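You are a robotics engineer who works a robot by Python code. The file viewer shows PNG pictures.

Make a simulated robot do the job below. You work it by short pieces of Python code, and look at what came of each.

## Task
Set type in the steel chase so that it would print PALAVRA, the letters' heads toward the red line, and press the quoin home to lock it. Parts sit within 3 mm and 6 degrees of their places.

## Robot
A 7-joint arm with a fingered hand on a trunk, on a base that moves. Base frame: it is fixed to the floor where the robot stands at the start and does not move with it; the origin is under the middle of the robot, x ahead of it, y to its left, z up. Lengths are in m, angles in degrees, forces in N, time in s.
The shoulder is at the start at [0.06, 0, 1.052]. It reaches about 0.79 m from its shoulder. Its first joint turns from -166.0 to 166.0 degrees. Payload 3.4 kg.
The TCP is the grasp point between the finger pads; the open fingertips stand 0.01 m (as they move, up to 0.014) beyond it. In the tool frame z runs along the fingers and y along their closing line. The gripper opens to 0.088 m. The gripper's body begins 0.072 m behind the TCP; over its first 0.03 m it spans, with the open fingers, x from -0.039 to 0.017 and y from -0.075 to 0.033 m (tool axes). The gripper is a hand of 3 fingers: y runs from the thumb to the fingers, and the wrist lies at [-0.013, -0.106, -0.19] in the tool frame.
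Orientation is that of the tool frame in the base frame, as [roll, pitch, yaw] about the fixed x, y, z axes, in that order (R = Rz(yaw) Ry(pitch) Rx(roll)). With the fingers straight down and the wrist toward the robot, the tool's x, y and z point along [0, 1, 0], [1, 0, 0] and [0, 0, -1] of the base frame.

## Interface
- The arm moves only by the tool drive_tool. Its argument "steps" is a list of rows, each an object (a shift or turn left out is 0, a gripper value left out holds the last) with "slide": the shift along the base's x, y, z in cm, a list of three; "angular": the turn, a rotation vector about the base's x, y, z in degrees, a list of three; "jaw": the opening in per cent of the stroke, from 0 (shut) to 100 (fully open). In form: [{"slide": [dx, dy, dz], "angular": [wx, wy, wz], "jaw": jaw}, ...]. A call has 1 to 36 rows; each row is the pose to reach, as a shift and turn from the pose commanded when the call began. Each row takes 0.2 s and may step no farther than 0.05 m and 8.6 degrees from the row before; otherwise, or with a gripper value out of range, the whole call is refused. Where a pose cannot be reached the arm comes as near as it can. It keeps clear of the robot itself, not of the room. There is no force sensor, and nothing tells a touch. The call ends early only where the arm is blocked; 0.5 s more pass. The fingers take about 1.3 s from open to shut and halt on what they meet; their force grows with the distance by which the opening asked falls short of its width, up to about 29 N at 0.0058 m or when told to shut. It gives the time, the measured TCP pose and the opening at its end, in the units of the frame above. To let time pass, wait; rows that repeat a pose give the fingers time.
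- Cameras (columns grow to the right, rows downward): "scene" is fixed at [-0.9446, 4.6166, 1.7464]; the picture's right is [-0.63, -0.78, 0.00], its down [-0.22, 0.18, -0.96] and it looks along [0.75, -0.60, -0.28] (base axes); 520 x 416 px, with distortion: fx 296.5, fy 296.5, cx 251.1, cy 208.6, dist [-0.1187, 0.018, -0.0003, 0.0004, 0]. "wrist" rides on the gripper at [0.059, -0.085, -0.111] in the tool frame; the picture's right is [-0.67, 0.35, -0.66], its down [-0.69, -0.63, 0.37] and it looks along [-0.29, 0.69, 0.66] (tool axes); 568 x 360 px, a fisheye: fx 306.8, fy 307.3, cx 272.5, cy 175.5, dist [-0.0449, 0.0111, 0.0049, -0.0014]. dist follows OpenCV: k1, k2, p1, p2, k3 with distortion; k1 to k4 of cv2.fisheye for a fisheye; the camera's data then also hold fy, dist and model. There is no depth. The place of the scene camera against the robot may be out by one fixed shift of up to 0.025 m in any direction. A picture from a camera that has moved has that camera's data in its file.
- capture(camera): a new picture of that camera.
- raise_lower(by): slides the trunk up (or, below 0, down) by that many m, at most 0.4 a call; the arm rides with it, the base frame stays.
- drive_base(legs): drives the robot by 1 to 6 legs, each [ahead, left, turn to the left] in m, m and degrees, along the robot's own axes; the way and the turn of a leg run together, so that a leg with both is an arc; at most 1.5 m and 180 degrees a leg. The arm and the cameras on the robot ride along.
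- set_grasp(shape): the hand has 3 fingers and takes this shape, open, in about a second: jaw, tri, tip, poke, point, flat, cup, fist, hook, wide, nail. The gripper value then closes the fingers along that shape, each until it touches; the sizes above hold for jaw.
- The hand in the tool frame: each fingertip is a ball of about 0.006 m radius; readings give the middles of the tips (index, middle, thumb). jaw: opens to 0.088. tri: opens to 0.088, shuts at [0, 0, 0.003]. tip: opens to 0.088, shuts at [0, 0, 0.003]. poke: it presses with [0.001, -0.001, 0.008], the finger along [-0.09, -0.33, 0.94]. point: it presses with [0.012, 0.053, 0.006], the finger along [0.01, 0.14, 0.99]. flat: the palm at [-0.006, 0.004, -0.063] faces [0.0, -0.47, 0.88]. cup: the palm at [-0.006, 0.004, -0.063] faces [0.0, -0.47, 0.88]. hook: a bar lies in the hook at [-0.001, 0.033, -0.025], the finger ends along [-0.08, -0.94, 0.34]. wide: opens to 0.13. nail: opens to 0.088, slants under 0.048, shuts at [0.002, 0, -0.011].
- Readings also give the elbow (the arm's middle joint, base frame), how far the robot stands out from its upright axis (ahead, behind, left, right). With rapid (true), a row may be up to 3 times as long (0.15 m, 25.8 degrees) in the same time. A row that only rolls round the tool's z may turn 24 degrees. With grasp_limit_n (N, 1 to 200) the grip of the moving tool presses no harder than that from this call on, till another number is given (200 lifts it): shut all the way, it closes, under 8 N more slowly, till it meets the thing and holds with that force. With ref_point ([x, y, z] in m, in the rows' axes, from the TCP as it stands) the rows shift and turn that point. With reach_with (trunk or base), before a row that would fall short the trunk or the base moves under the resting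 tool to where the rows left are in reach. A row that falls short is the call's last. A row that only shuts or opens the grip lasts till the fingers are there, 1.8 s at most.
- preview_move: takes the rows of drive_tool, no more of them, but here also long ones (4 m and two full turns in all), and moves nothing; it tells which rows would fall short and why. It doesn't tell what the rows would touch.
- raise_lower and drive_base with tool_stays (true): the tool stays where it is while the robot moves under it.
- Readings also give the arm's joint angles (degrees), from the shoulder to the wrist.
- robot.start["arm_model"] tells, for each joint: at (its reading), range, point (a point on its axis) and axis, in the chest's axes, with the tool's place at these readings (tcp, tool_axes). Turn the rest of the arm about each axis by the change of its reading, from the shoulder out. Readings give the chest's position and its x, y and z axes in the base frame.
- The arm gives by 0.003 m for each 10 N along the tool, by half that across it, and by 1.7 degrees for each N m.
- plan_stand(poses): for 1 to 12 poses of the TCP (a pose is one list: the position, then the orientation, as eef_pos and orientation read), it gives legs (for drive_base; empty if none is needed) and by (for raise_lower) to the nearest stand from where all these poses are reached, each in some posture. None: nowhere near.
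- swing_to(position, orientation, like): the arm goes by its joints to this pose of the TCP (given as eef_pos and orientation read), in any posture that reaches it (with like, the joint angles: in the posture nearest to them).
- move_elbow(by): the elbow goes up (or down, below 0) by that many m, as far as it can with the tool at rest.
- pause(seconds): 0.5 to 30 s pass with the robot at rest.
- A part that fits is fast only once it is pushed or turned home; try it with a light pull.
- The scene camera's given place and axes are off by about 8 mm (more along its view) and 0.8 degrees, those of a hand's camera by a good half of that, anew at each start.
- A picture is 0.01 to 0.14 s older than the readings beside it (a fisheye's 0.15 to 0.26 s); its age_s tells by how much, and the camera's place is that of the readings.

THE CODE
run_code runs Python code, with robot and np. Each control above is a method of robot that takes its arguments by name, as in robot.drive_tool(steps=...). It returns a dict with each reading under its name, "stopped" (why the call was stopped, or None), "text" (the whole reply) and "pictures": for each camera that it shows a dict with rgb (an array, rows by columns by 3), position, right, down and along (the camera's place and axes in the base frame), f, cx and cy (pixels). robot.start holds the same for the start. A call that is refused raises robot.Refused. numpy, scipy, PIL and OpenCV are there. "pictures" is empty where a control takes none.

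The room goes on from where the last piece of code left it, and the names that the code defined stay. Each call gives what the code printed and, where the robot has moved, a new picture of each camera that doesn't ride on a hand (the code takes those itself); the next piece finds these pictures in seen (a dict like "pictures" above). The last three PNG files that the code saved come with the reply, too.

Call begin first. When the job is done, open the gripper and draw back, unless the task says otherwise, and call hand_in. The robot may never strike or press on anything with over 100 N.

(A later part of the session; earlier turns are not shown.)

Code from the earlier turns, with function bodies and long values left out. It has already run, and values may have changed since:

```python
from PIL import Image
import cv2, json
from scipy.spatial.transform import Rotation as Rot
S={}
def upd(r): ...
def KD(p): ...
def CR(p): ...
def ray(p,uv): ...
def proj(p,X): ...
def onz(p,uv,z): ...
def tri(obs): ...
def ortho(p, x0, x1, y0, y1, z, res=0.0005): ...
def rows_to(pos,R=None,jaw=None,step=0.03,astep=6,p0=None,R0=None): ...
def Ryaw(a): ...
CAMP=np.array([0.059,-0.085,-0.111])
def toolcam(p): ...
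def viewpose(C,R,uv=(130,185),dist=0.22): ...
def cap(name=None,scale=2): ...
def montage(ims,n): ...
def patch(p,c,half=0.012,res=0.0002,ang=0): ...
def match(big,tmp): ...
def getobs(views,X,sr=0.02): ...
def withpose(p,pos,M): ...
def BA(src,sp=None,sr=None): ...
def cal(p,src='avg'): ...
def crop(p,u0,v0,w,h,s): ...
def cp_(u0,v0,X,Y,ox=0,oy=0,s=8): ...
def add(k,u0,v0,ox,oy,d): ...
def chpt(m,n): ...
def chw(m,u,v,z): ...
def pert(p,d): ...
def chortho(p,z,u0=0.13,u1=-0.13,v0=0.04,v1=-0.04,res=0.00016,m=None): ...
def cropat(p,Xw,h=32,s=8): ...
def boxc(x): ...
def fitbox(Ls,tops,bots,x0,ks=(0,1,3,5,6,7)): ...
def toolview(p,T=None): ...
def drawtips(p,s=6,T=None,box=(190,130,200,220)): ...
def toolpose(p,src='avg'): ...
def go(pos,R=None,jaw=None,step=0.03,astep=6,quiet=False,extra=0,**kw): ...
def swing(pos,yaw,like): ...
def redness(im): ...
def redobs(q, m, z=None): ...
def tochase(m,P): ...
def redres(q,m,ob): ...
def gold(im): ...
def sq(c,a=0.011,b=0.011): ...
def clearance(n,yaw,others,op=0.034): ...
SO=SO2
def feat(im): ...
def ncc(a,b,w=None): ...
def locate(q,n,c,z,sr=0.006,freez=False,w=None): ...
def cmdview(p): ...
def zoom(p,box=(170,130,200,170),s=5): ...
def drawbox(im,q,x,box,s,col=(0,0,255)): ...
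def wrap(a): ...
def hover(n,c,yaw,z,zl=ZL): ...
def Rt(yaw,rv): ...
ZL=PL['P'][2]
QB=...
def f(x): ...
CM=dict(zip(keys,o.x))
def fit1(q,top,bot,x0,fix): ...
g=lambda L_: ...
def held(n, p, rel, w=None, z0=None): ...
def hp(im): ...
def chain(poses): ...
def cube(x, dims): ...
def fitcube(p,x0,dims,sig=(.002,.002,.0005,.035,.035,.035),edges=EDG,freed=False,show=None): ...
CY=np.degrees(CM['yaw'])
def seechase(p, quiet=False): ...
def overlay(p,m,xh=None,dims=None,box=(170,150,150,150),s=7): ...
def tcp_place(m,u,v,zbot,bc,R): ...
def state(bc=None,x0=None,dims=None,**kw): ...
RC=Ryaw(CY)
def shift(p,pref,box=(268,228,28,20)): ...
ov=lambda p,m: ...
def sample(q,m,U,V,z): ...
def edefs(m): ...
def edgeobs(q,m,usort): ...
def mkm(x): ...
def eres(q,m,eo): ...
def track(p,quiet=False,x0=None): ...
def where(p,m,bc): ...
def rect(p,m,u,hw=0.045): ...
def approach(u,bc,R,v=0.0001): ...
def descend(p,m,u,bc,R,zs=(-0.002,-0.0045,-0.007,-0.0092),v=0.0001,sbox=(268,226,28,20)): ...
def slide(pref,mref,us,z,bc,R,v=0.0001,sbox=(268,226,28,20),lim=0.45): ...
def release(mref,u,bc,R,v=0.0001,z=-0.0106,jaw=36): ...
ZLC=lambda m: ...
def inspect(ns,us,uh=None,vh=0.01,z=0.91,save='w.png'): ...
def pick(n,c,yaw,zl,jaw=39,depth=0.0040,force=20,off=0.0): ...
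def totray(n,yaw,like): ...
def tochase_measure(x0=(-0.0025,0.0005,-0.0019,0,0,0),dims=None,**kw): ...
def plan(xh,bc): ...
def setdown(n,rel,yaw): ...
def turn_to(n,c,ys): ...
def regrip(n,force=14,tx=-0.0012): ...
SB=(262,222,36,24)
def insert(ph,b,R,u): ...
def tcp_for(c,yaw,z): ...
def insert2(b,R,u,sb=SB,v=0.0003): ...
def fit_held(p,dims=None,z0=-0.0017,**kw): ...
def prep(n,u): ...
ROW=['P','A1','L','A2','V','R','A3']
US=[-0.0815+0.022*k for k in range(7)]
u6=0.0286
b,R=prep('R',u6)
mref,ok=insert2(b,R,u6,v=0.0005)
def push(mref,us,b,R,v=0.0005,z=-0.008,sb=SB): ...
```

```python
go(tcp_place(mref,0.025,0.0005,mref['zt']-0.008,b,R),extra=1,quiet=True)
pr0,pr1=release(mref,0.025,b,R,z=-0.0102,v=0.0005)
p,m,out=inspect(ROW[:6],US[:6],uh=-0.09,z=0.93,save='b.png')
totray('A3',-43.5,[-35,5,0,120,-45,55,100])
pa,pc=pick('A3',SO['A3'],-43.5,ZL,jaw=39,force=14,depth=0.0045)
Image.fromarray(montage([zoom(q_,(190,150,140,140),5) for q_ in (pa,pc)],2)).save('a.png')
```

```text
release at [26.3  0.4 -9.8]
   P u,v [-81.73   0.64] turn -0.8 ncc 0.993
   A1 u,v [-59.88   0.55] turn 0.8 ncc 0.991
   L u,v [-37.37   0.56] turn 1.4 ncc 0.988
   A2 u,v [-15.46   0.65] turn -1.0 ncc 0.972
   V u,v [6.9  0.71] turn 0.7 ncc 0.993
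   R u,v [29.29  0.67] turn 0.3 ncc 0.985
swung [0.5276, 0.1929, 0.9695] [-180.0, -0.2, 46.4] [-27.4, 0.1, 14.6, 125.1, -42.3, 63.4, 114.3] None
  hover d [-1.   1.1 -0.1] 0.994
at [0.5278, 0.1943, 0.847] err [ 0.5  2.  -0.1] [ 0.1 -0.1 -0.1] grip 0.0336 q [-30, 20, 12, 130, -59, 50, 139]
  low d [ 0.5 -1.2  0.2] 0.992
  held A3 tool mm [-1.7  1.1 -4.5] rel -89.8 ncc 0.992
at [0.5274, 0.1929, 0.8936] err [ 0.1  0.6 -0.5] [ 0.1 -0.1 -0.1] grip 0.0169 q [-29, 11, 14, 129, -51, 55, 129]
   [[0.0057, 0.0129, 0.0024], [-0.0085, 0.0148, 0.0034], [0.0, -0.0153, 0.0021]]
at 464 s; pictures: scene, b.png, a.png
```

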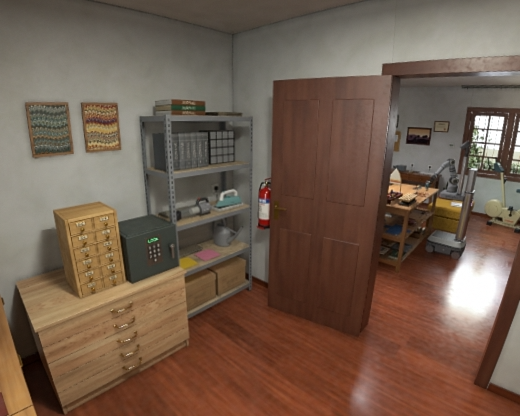

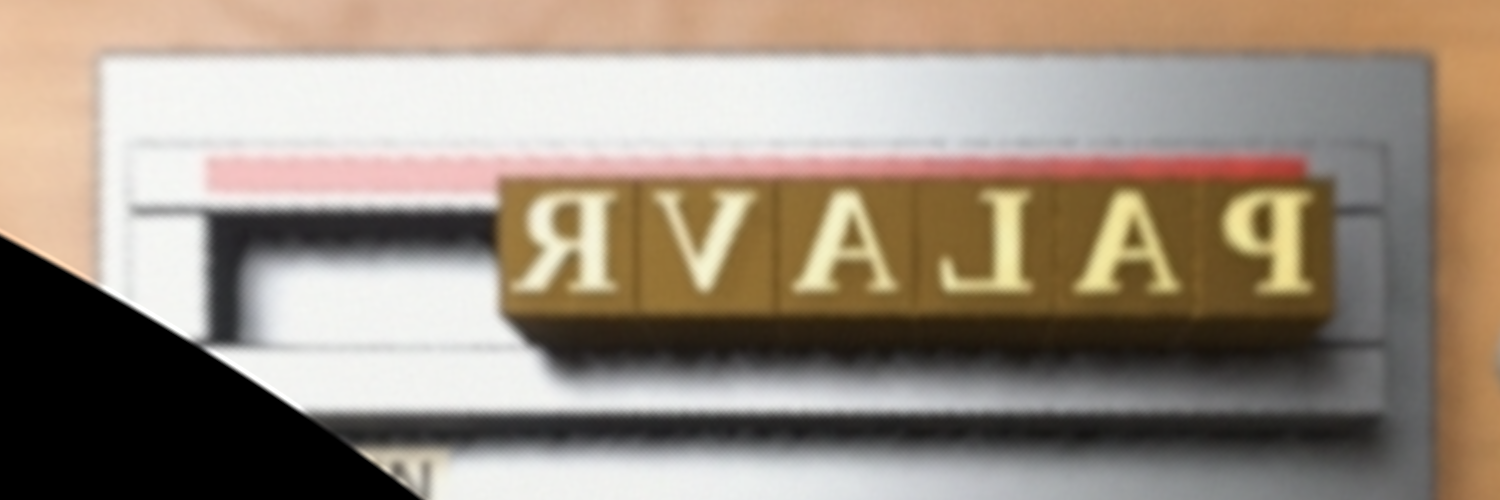

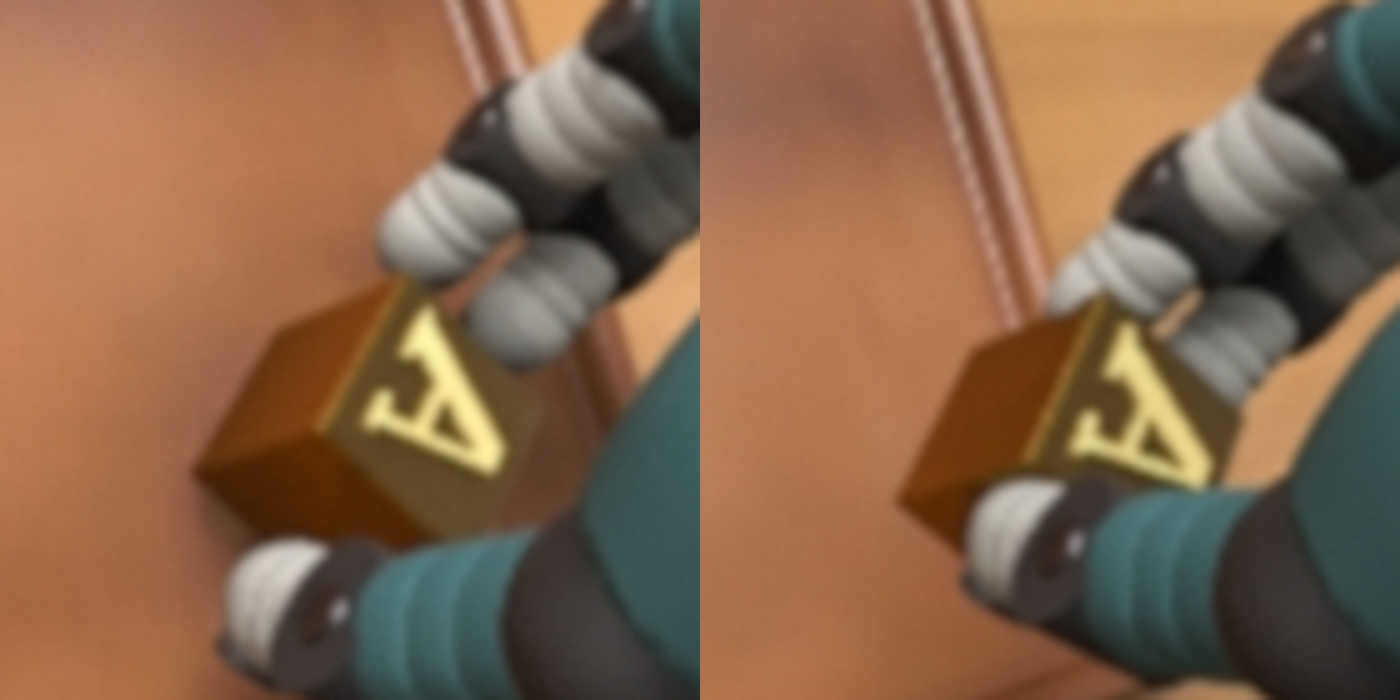

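```python
c,p=setdown('A3',-90,60); print(c)
c=turn_to('A3',c,[20,c[2]])
pa,pc=pick('A3',c,c[2],0.8455,force=14,depth=0.0043)
Image.fromarray(montage([zoom(q_,(190,150,140,140),4) for q_ in (p,pa,pc)],3)).save('b.png')
assert 0.012<S['r']['grip_width']<0.023
u7=0.0500
b,R=prep('A3',u7)
```

```text
at [0.6169, 0.0404, 0.8413] err [-2.1 -0.2  0.6] [-0.  -0.2  0. ] grip 0.0157 q [82, 64, 74, 120, -47, 33, -42]
  held A3 tool mm [-2.5 -1.9 -4.8] rel -87.0 ncc 0.929
[  0.62019121   0.03766076 -27.01350341]
   20 [  0.6199   0.0375 -25.9937] 0.987
   -27 [  0.6188   0.0384 -26.5845] 0.988
  hover d [-1.  -0.   0.7] 0.983
at [0.6197, 0.0399, 0.8426] err [0.3 0.9 1.4] [ 0.1 -0.3 -0. ] grip 0.0352 q [10, 18, 15, 135, -99, 25, 128]
  low d [-0.3 -0.1 -0.2] 0.98
  held A3 tool mm [-1.4 -0.2 -4.3] rel -0.2 ncc 0.98
at [0.6192, 0.0404, 0.8877] err [-0.2  1.4 -0.5] [ 0.1 -0.3 -0. ] grip 0.0191 q [12, 8, 16, 134, -77, 24, 105]
   [[0.0058, 0.0144, 0.0025], [-0.0088, 0.0153, 0.0035], [0.0, -0.014, 0.0022]]
at [0.6593, -0.1496, 0.8756] err [ 0.8  0.4 -0.9] [-0.1 -0.2  0.2] grip 0.0181 q [88, 42, 60, 112, -34, 17, -16]
  cube top [-3.   0.6 -1.6] rot [0.7 1.6 0.3] bottom [-2.4  0.3 20.9] n 83 rms 0.33 
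  y from tips 1.0
  cube top [-3.2  0.9 -1.2] rot [1.1 1.7 0.2] bottom [-2.5  0.5 21.3] n 83 rms 0.31 
  at [55.   1.   5.2] [-0.97 -1.13 -0.41 -0.24]
at [0.7643, -0.0666, 0.8669] err [1.  0.1 0.6] [0.1 0.  0. ] grip 0.0184 q [54, 46, 42, 94, -39, 18, 4]
  at [53.8  0.8  1.2] [-0.78 -2.03 -0.87 -0.48]
  shift since measured [0.24 0.16 0.98] [[0.0058, 0.0144, 0.0025], [-0.0088, 0.0146, 0.0033], [-0.0002, -0.0155, 0.0019]]
at 499 s; pictures: scene, b.png, a.png, w.png
```

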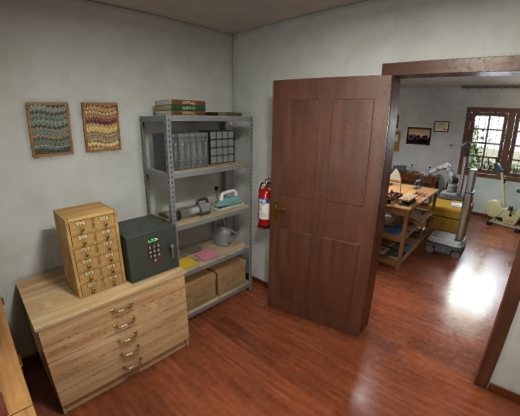

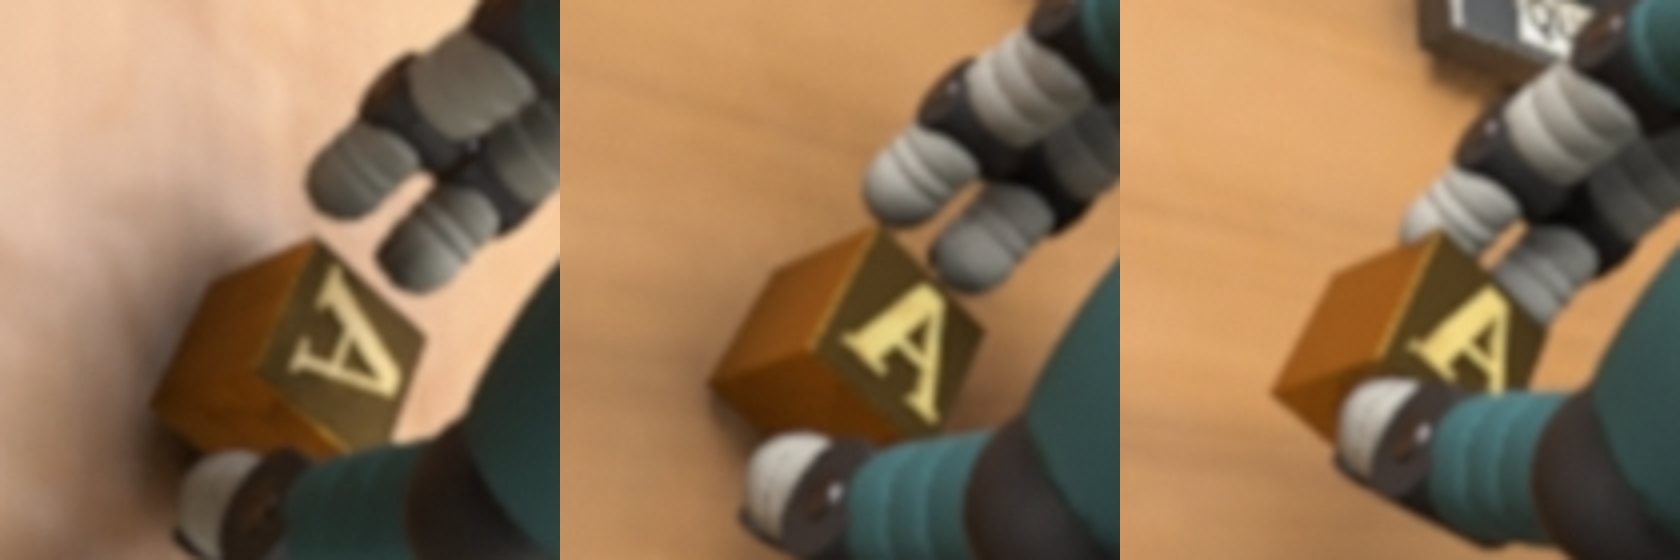

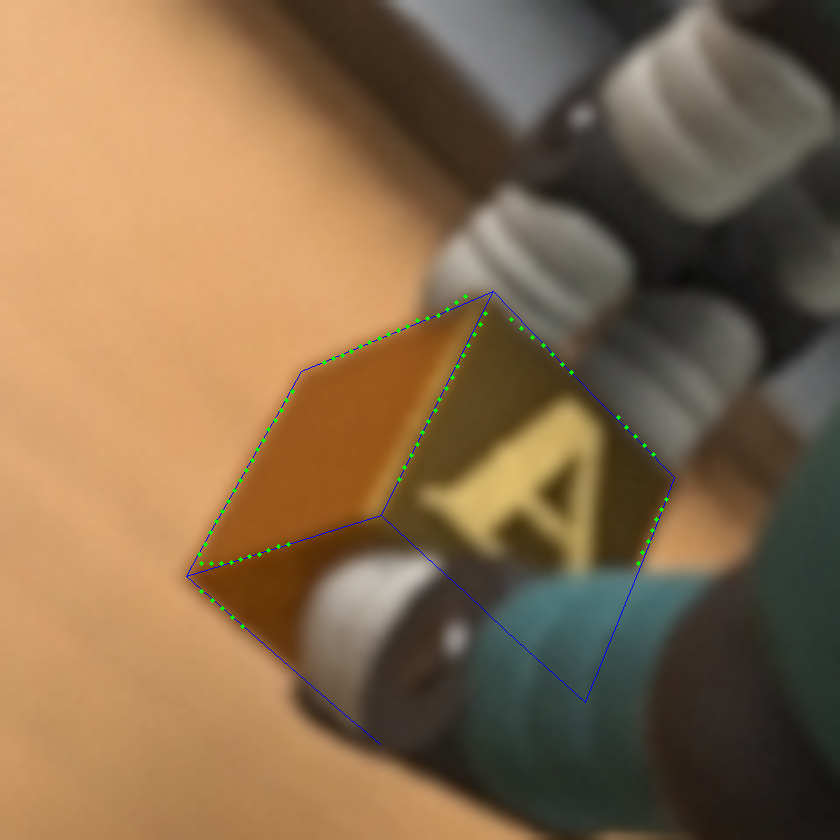

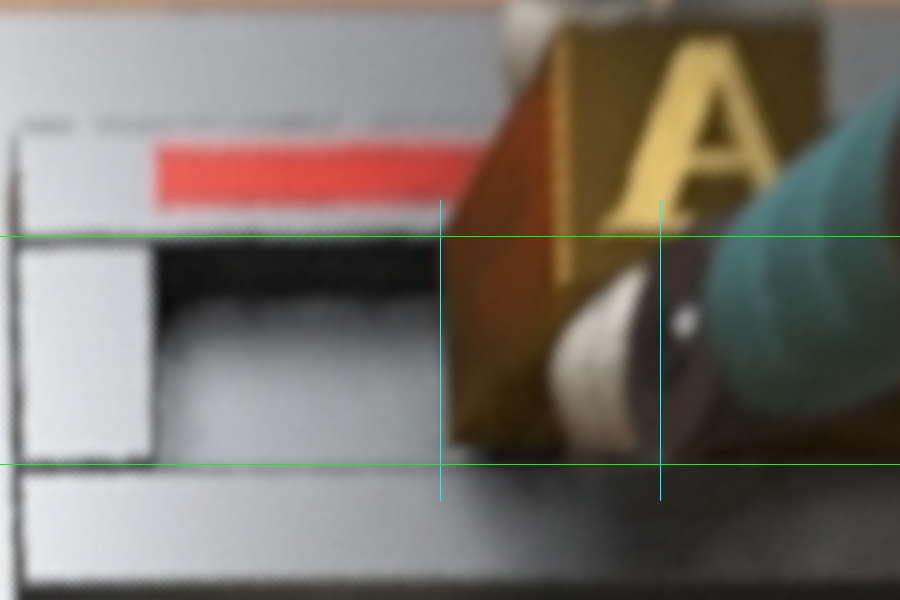

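```python
mref,ok=insert2(b,R,u7,v=0.0005)
if ok: uu=push(mref,[0.046,0.045],b,R)
```

```text
at [52.8  0.1  0.3]
  aim -2.0 is [54.2  0.7 -2.5] shift [ 0.24 -0.32  0.97] eef err [1.6 0.  0.1]
  aim -4.5 is [54.7  0.8 -4.9] shift [ 0.16 -0.28  0.96] eef err [ 1.   0.9 -0.7]
  aim -7.8 is [54.7  0.8 -7.9] shift [ 0.1  -0.19  0.96] eef err [ 2.2  0.4 -0.1]
  aim u 51.5 is [52.7  0.9 -8.9] shift [-0.03  0.04  0.99]
  aim u 50.0 is [50.7  0.8 -9.2] shift [-0.01  0.02  0.98]
  aim u 49.0 is [49.5  0.8 -8.6] shift [-0.05  0.05  0.98]
  aim u 48.0 is [49.3  0.6 -8.4] shift [-0.3  -0.23  0.98]
  aim u 47.0 is [48.9  0.4 -8.2] shift [-0.78 -0.64  0.98]
  aim u 46.0 is [48.9 -0.  -8.1] shift [-0.12 -0.25  0.99]
  aim u 45.0 is [48.5  0.3 -8.2] shift [-0.5  -0.76  0.99]
at 508 s; pictures: scene, w.png
```

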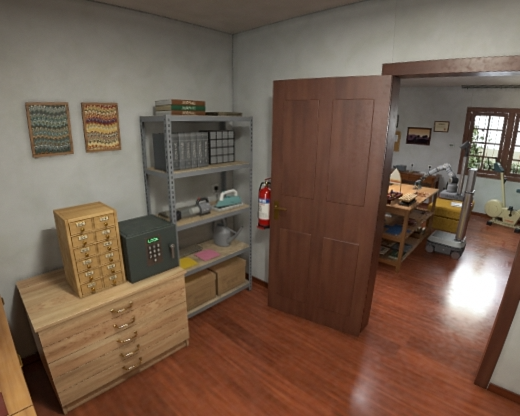

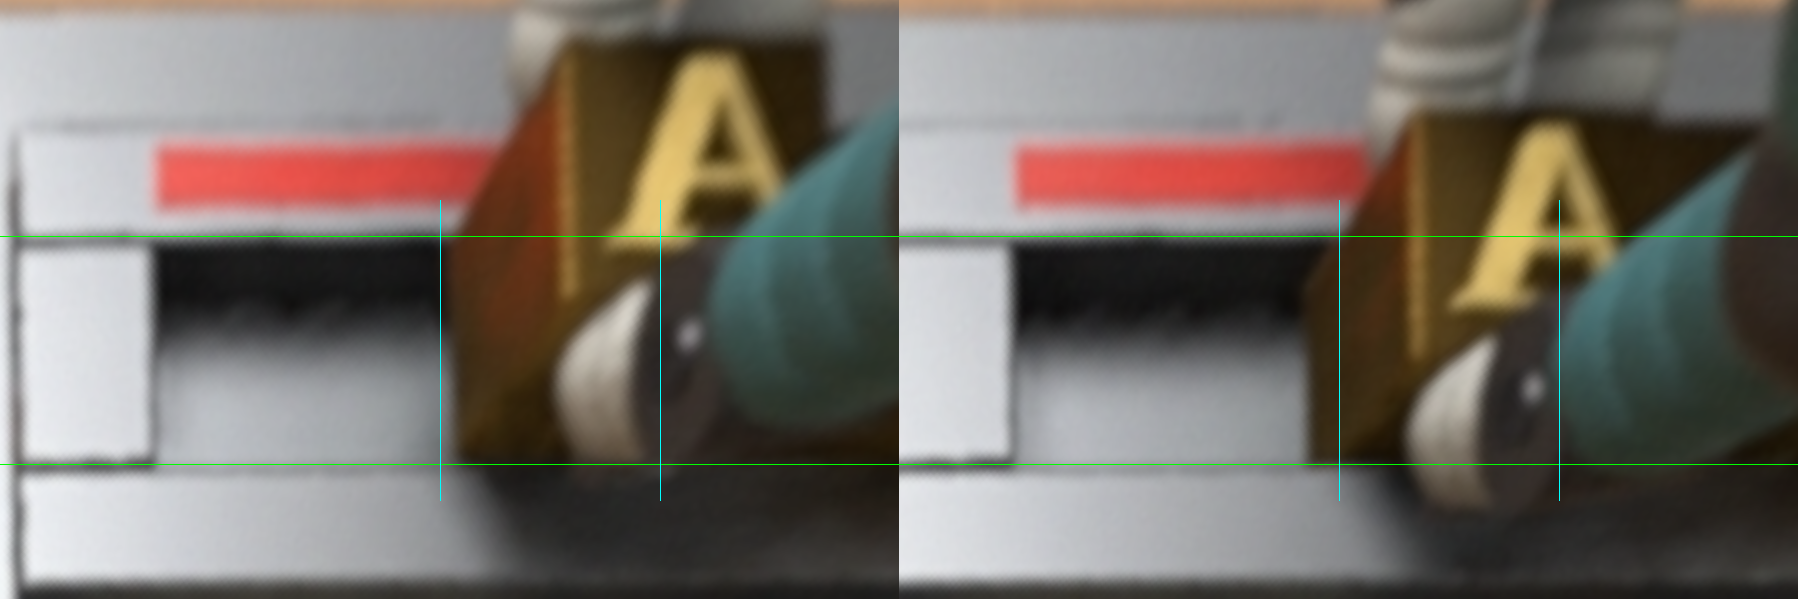

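```python
go(tcp_place(mref,0.0478,0.0005,mref['zt']-0.008,b,R),extra=1,quiet=True)
pr0,pr1=release(mref,0.0478,b,R,z=-0.0103,v=0.0005)
p,m,out=inspect(ROW,US,uh=-0.075,z=0.94,save='b.png')
go(chw(CM,0.012,0.03,0.885),RC,extra=2); pg=cap('a.png'); mg=track(pg)
im=chortho(cmdview(pg),mg['zt'],0.115,0.03,0.03,-0.03,0.0001,mg).copy()
for u in (0.093,0.063): x=int(round((0.115-u)/0.0001)); cv2.line(im,(x,0),(x,600),(0,255,255),1)
Image.fromarray(im).save('w.png'); print(tochase(mg,cmdview(pg)['position']))
```

```text
release at [49.3  0.1 -9. ]
   P u,v [-81.79   0.65] turn -1.2 ncc 0.993
   A1 u,v [-59.95   0.51] turn 0.9 ncc 0.991
   L u,v [-37.48   0.53] turn 1.3 ncc 0.993
   A2 u,v [-15.57   0.56] turn -0.8 ncc 0.979
   V u,v [6.75 0.67] turn 0.5 ncc 0.993
   R u,v [29.16  0.59] turn 0.4 ncc 0.985
   A3 u,v [51.43  0.57] turn 1.6 ncc 0.982
at [0.8009, -0.1056, 0.8831] err [ 1.6  1.  -1.9] [-0.1  0.1  0.2] grip 0.0823 q [55, 55, 48, 79, -38, 28, -6]
  track du,dv,dyaw,dz [ 0.9  -0.88 -0.39  0.45] {'pf': -0.08, 'gi': 0.32, 'on': 0.09, 'pn': -0.06, 'pl': -0.08} red 0.03 [np.float64(0.44)]
[[ 0.07385608 -0.05558603  0.99536758]]
at 517 s; pictures: scene, b.png, a.png, w.png
```

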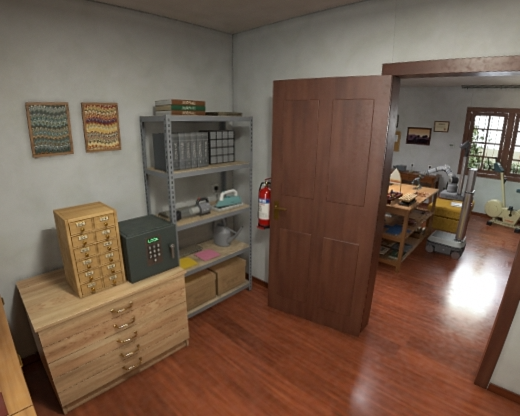

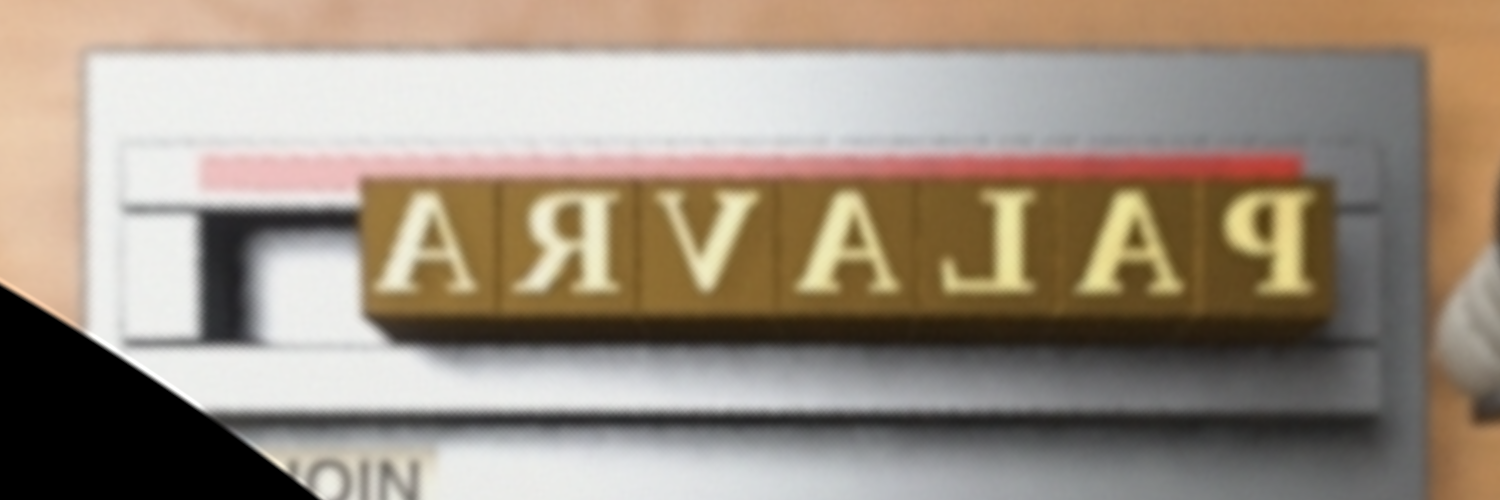

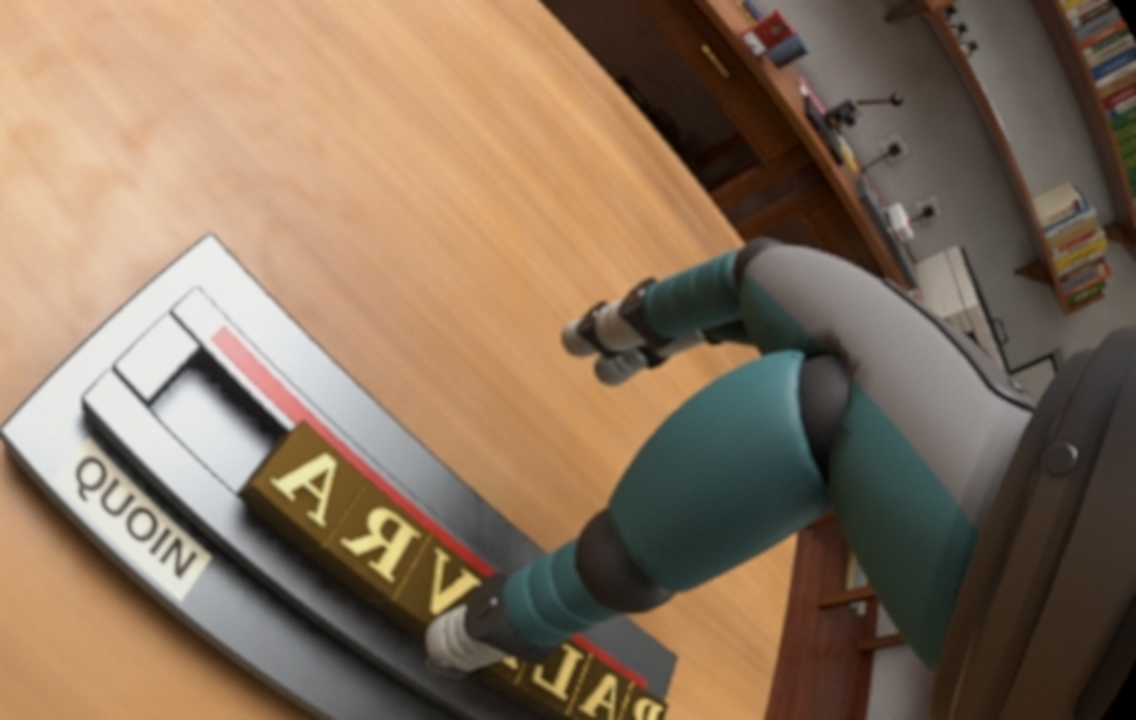

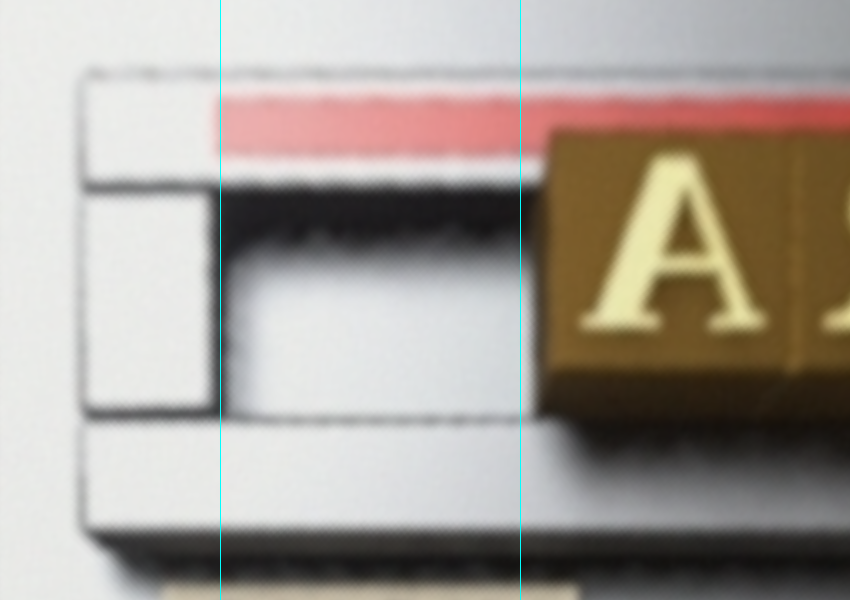

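```python
SO['Q']=np.array([QB[0],QB[1],np.degrees(QB[2])]); yq=SO['Q'][2]
totray('Q',yq,[-25,20,10,110,-40,30,60])
o=Ryaw(yq)@np.array([0,0.0005,0])
go(tcp_for(SO['Q'],yq,0.885)+o,jaw=37,quiet=True)
go(tcp_for(SO['Q'],yq,0.860)+o,step=0.012,extra=2); pq0=cap()
def drawq(p,x,box=(180,150,150,150),s=5): return drawbox(zoom(p,box,s).copy(),cmdview(p),x,np.array(box),s)
xq=QB.copy(); xq[4]=0.828
Image.fromarray(drawq(pq0,xq,s=7)).save('w.png')
```

```text
swung [0.6196, 0.3076, 0.9704] [-179.8, 0.1, 103.0] [-16.9, 14.1, 19.9, 108.9, -44.0, 31.4, 61.1] None
at [0.6205, 0.3067, 0.8602] err [ 0.3 -0.5  0.2] [-0.1  0.2  0.2] grip 0.033 q [-33, 27, 2, 113, -71, 18, 92]
at 524 s; pictures: scene, w.png
```

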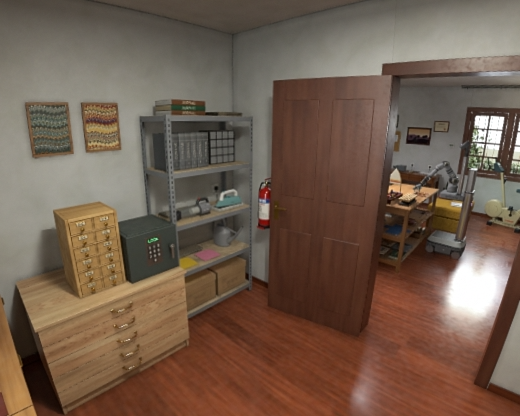

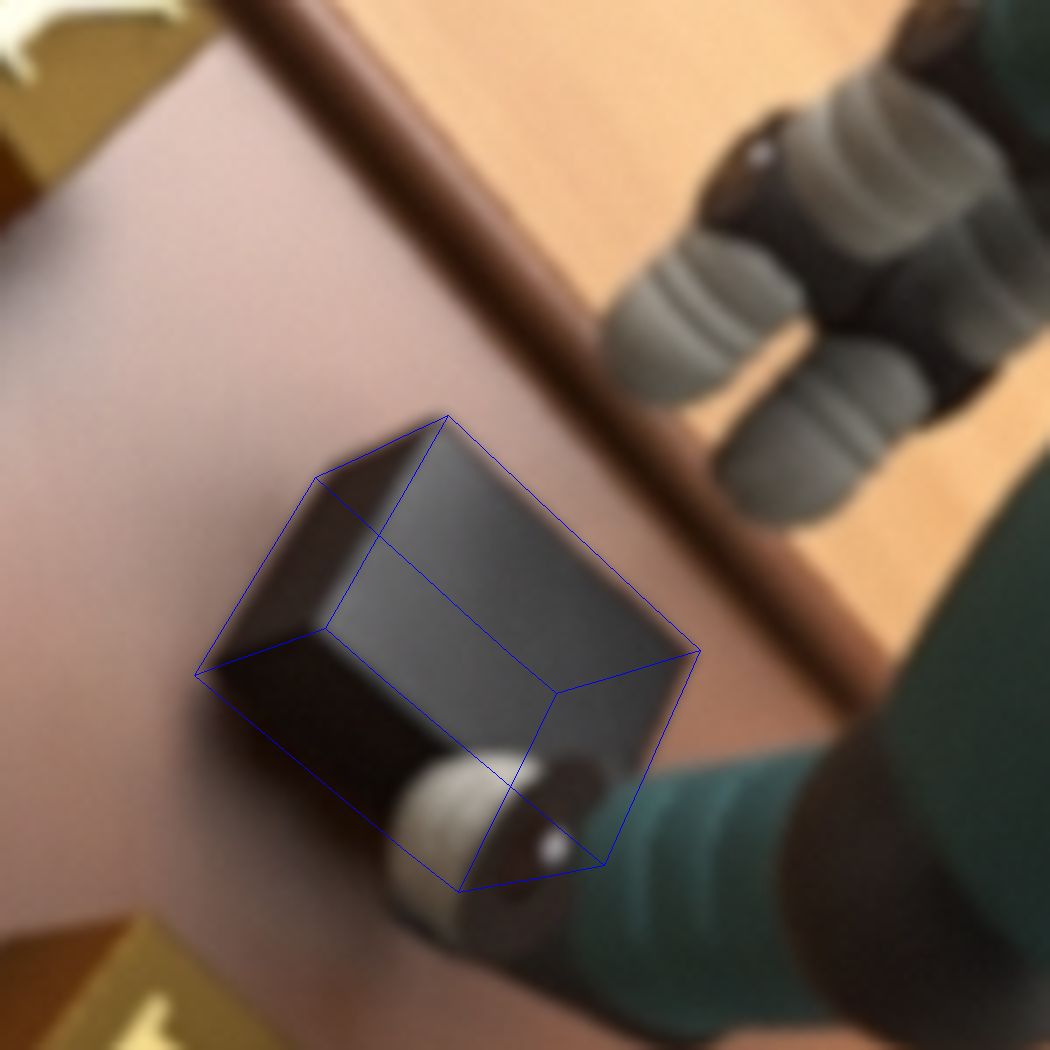

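```python
go(tcp_for(SO['Q'],yq,0.8435)+o,step=0.007,extra=2); pq1=cap()
go(S['cp'],jaw=0,extra=3,grasp_limit_n=16,quiet=True)
go(S['cp']+[0,0,0.012],step=0.006,quiet=True); go(S['cp']+[0,0,0.04],step=0.012,extra=1); print(S['r']['fingertips'])
pq2=cap()
assert 0.012<S['r']['grip_width']<0.023
DQ=(0.0296,0.0217,0.0165)
ph,xh,bc,vis=tochase_measure(dims=DQ)
xh,bc,vis=fit_held(ph,DQ,freed=True)
Image.fromarray(montage([zoom(q_,(190,150,140,140),5) for q_ in (pq1,pq2)],2)).save('a.png'); Image.fromarray(montage([vis,zoom(ph,(200,165,120,120),7)],2)).save('w.png')
```

```text
at [0.6214, 0.308, 0.8455] err [1.2 0.8 2. ] [-0.1  0.2  0.2] grip 0.033 q [-36, 30, -2, 113, -76, 16, 99]
at [0.6217, 0.3084, 0.8961] err [1.5 1.2 0.6] [-0.2  0.1  0.2] grip 0.0163 q [-28, 22, 7, 112, -60, 22, 80]
[[0.0066, 0.013, 0.003], [-0.0094, 0.0127, 0.0029], [0.0003, -0.016, 0.0018]]
at [0.659, -0.1497, 0.8767] err [0.5 0.3 0.2] [-0.2  0.2 -0. ] grip 0.0158 q [86, 40, 57, 112, -29, 16, -20]
  cube top [-2.3  0.2 -1.2] rot [ 0.6 -1.   1.2] bottom [-2.6  0.  15.3] n 82 rms 0.46 
  y from tips -0.5
  cube top [-2.  -0.5 -1.6] rot [ 0.1 -0.3  0.6] bottom [-2.1 -0.6 13.8] n 83 rms 0.28 [29.6 21.3 15.5]
at 536 s; pictures: scene, a.png, w.png
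```

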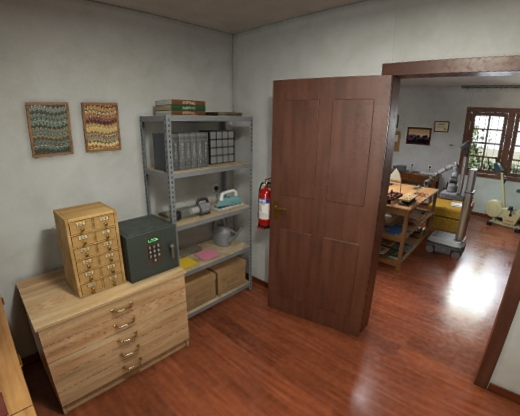

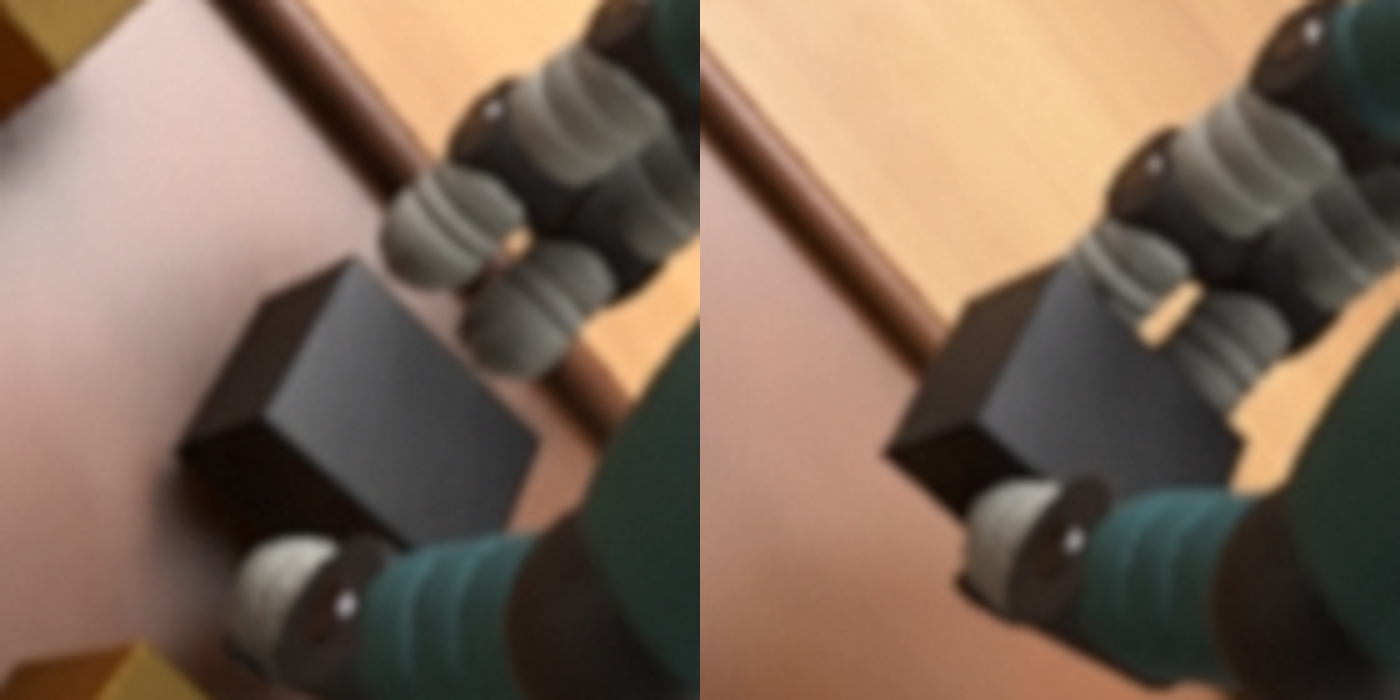

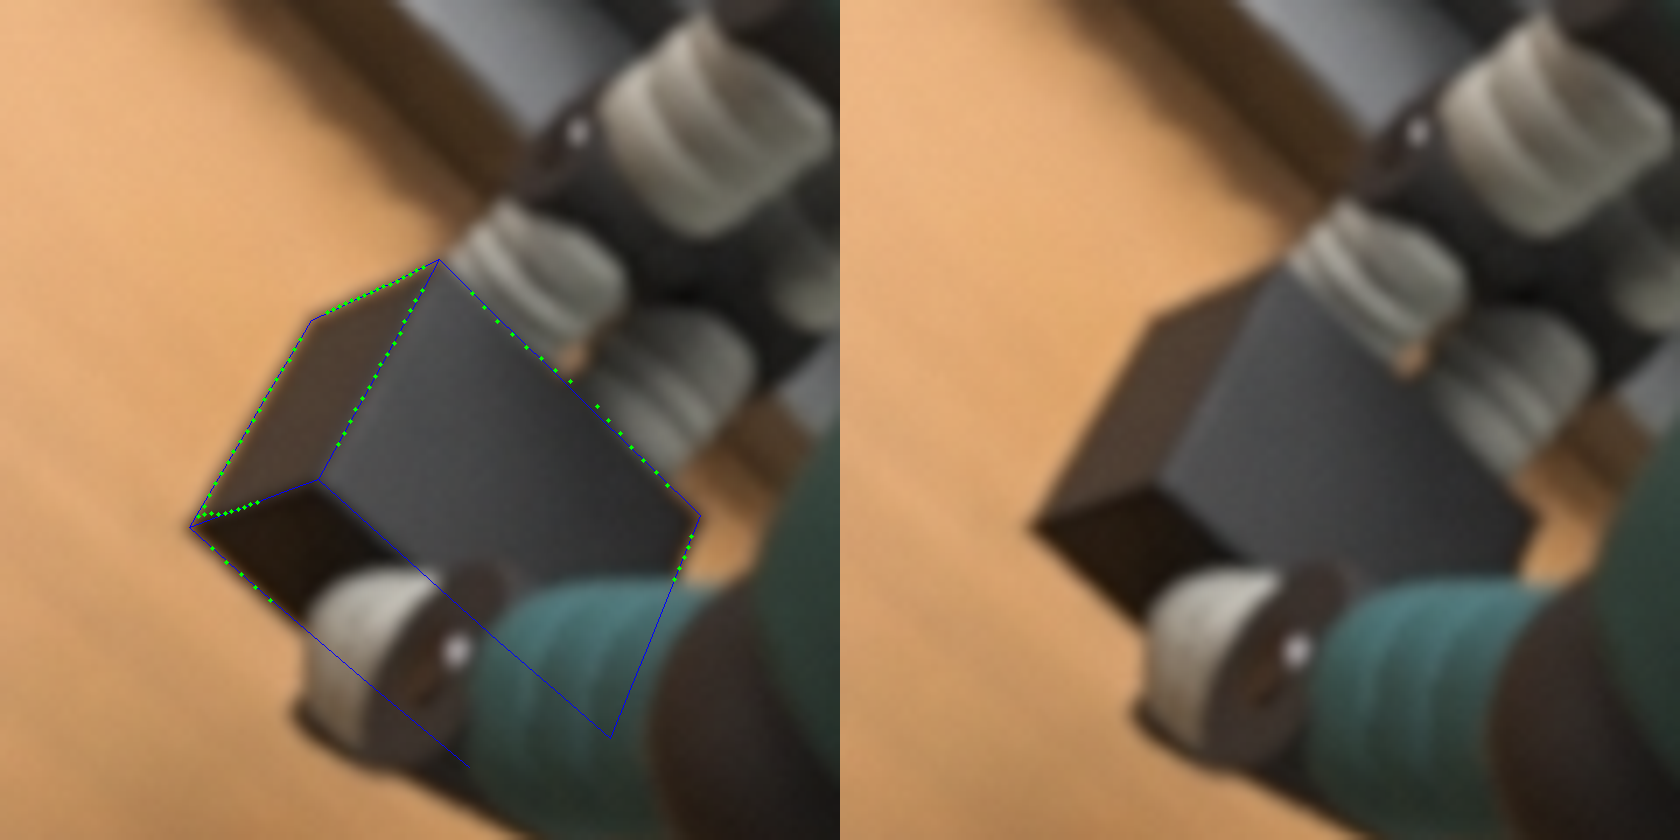

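```python
go([0.6585,-0.15,0.848],step=0.012,extra=1,quiet=True); p0_=cap()
for z in (0.842,0.840,0.8385,0.837,0.8355):
    go([0.6585,-0.15,z],step=0.002,extra=2); p=cap(); sh=shift(p,p0_,(232,196,40,40)); 
    # hand height from the bench texture and chase corner is not needed: use readings
    print(z,sh,'cam z err',round((p['position'][2]-(S['cp']+S['cR']@CAMP)[2])*1000,1))
    if (S['pos'][2]-z+p['position'][2]-(S['cp']+S['cR']@CAMP)[2])/2>0.0018 or np.abs(sh[:2]).max()>0.8: break
Image.fromarray(zoom(p,(200,165,120,120),7)).save('w.png')
```

```text
at [0.6581, -0.1501, 0.8422] err [-0.4 -0.1  0.2] [-0.2  0.2 -0. ] grip 0.0157 q [82, 44, 51, 112, -31, 11, -20]
0.842 [-0.04 -0.2   0.99] cam z err -0.6
at [0.6586, -0.1497, 0.8408] err [0.1 0.3 0.8] [-0.2  0.2 -0. ] grip 0.0157 q [82, 44, 51, 112, -31, 11, -20]
0.84 [-0.07 -0.28  0.99] cam z err 0.0
at [0.659, -0.1505, 0.8385] err [ 0.5 -0.5  0. ] [-0.2  0.2 -0. ] grip 0.0157 q [82, 44, 50, 112, -31, 10, -20]
0.8385 [-0.08 -0.26  0.99] cam z err -0.1
at [0.6577, -0.1492, 0.8384] err [-0.8  0.8  1.4] [-0.3  0.2 -0. ] grip 0.0159 q [81, 44, 50, 112, -31, 10, -19]
0.837 [-0.27 -0.23  0.99] cam z err 0.9
at [0.6582, -0.1492, 0.838] err [-0.3  0.8  2.5] [-0.3  0.2 -0. ] grip 0.0161 q [81, 44, 50, 112, -31, 10, -19]
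0.8355 [-0.04 -0.2   0.99] cam z err 2.0
at 541 s; pictures: scene, w.png
```

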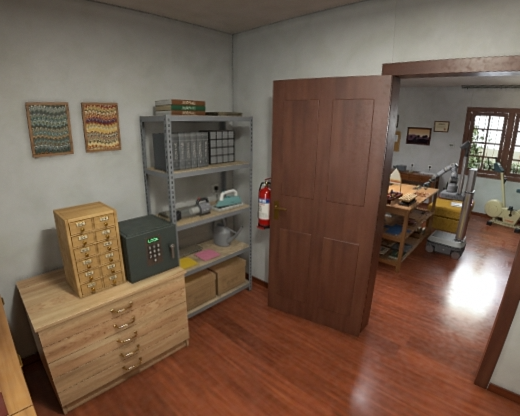

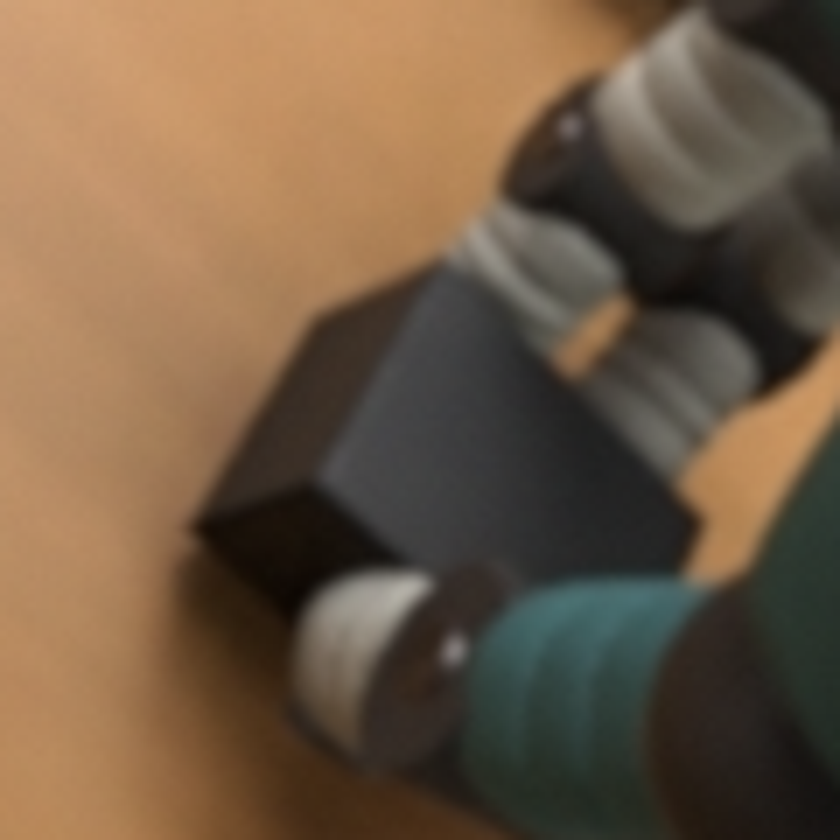

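```python
go([0.6585,-0.15,0.8765],step=0.008,extra=2,quiet=True)
ph=cap(); DQ=(0.0296,0.0215,0.0155); xh,bc,vis=fit_held(ph,DQ)
bq=bc.copy(); RQ=Ryaw(CY-0.6)@Rot.from_rotvec([0,0,-xh[5]*0.7]).as_matrix()
uq=0.0772
go([0.6585,-0.12,0.895],RQ,quiet=True)
go(tcp_place(CM,uq,0.0005,CM['zt']+0.035,bq,RQ),step=0.02,quiet=True)
go(tcp_place(CM,uq,0.0005,CM['zt']+0.0185,bq,RQ),step=0.006,extra=2)
p=cap('a.png'); m=track(p); print(np.round(where(p,m,bq)*1000,1),shift(p,ph,(232,196,40,40)))
Image.fromarray(overlay(p,m,xh,DQ,box=(150,130,170,170),s=6)).save('w.png')
```

```text
y from tips -0.6
  cube top [-1.6 -0.5 -1.9] rot [ 0.1 -1.1  2.9] bottom [-1.9 -0.5 13.6] n 80 rms 0.22 
at [0.762, -0.0432, 0.8771] err [-0.4  0.3  0.6] [-0.   0.1 -0. ] grip 0.0159 q [49, 42, 38, 96, -30, 16, -1]
numpy/_core/fromnumeric.py:3860: RuntimeWarning: Mean of empty slice.
  return _methods._mean(a, axis=axis, dtype=dtype,
numpy/_core/_methods.py:144: RuntimeWarning: invalid value encountered in scalar divide
  ret = ret.dtype.type(ret / rcount)
  track du,dv,dyaw,dz [1.   1.47 0.12 1.24] {'pn': 0.26, 'pl': -0.04} red nan []
[76.2 -0.8 17.3] [0.38 0.19 0.9 ]
at 547 s; pictures: scene, a.png, w.png
```

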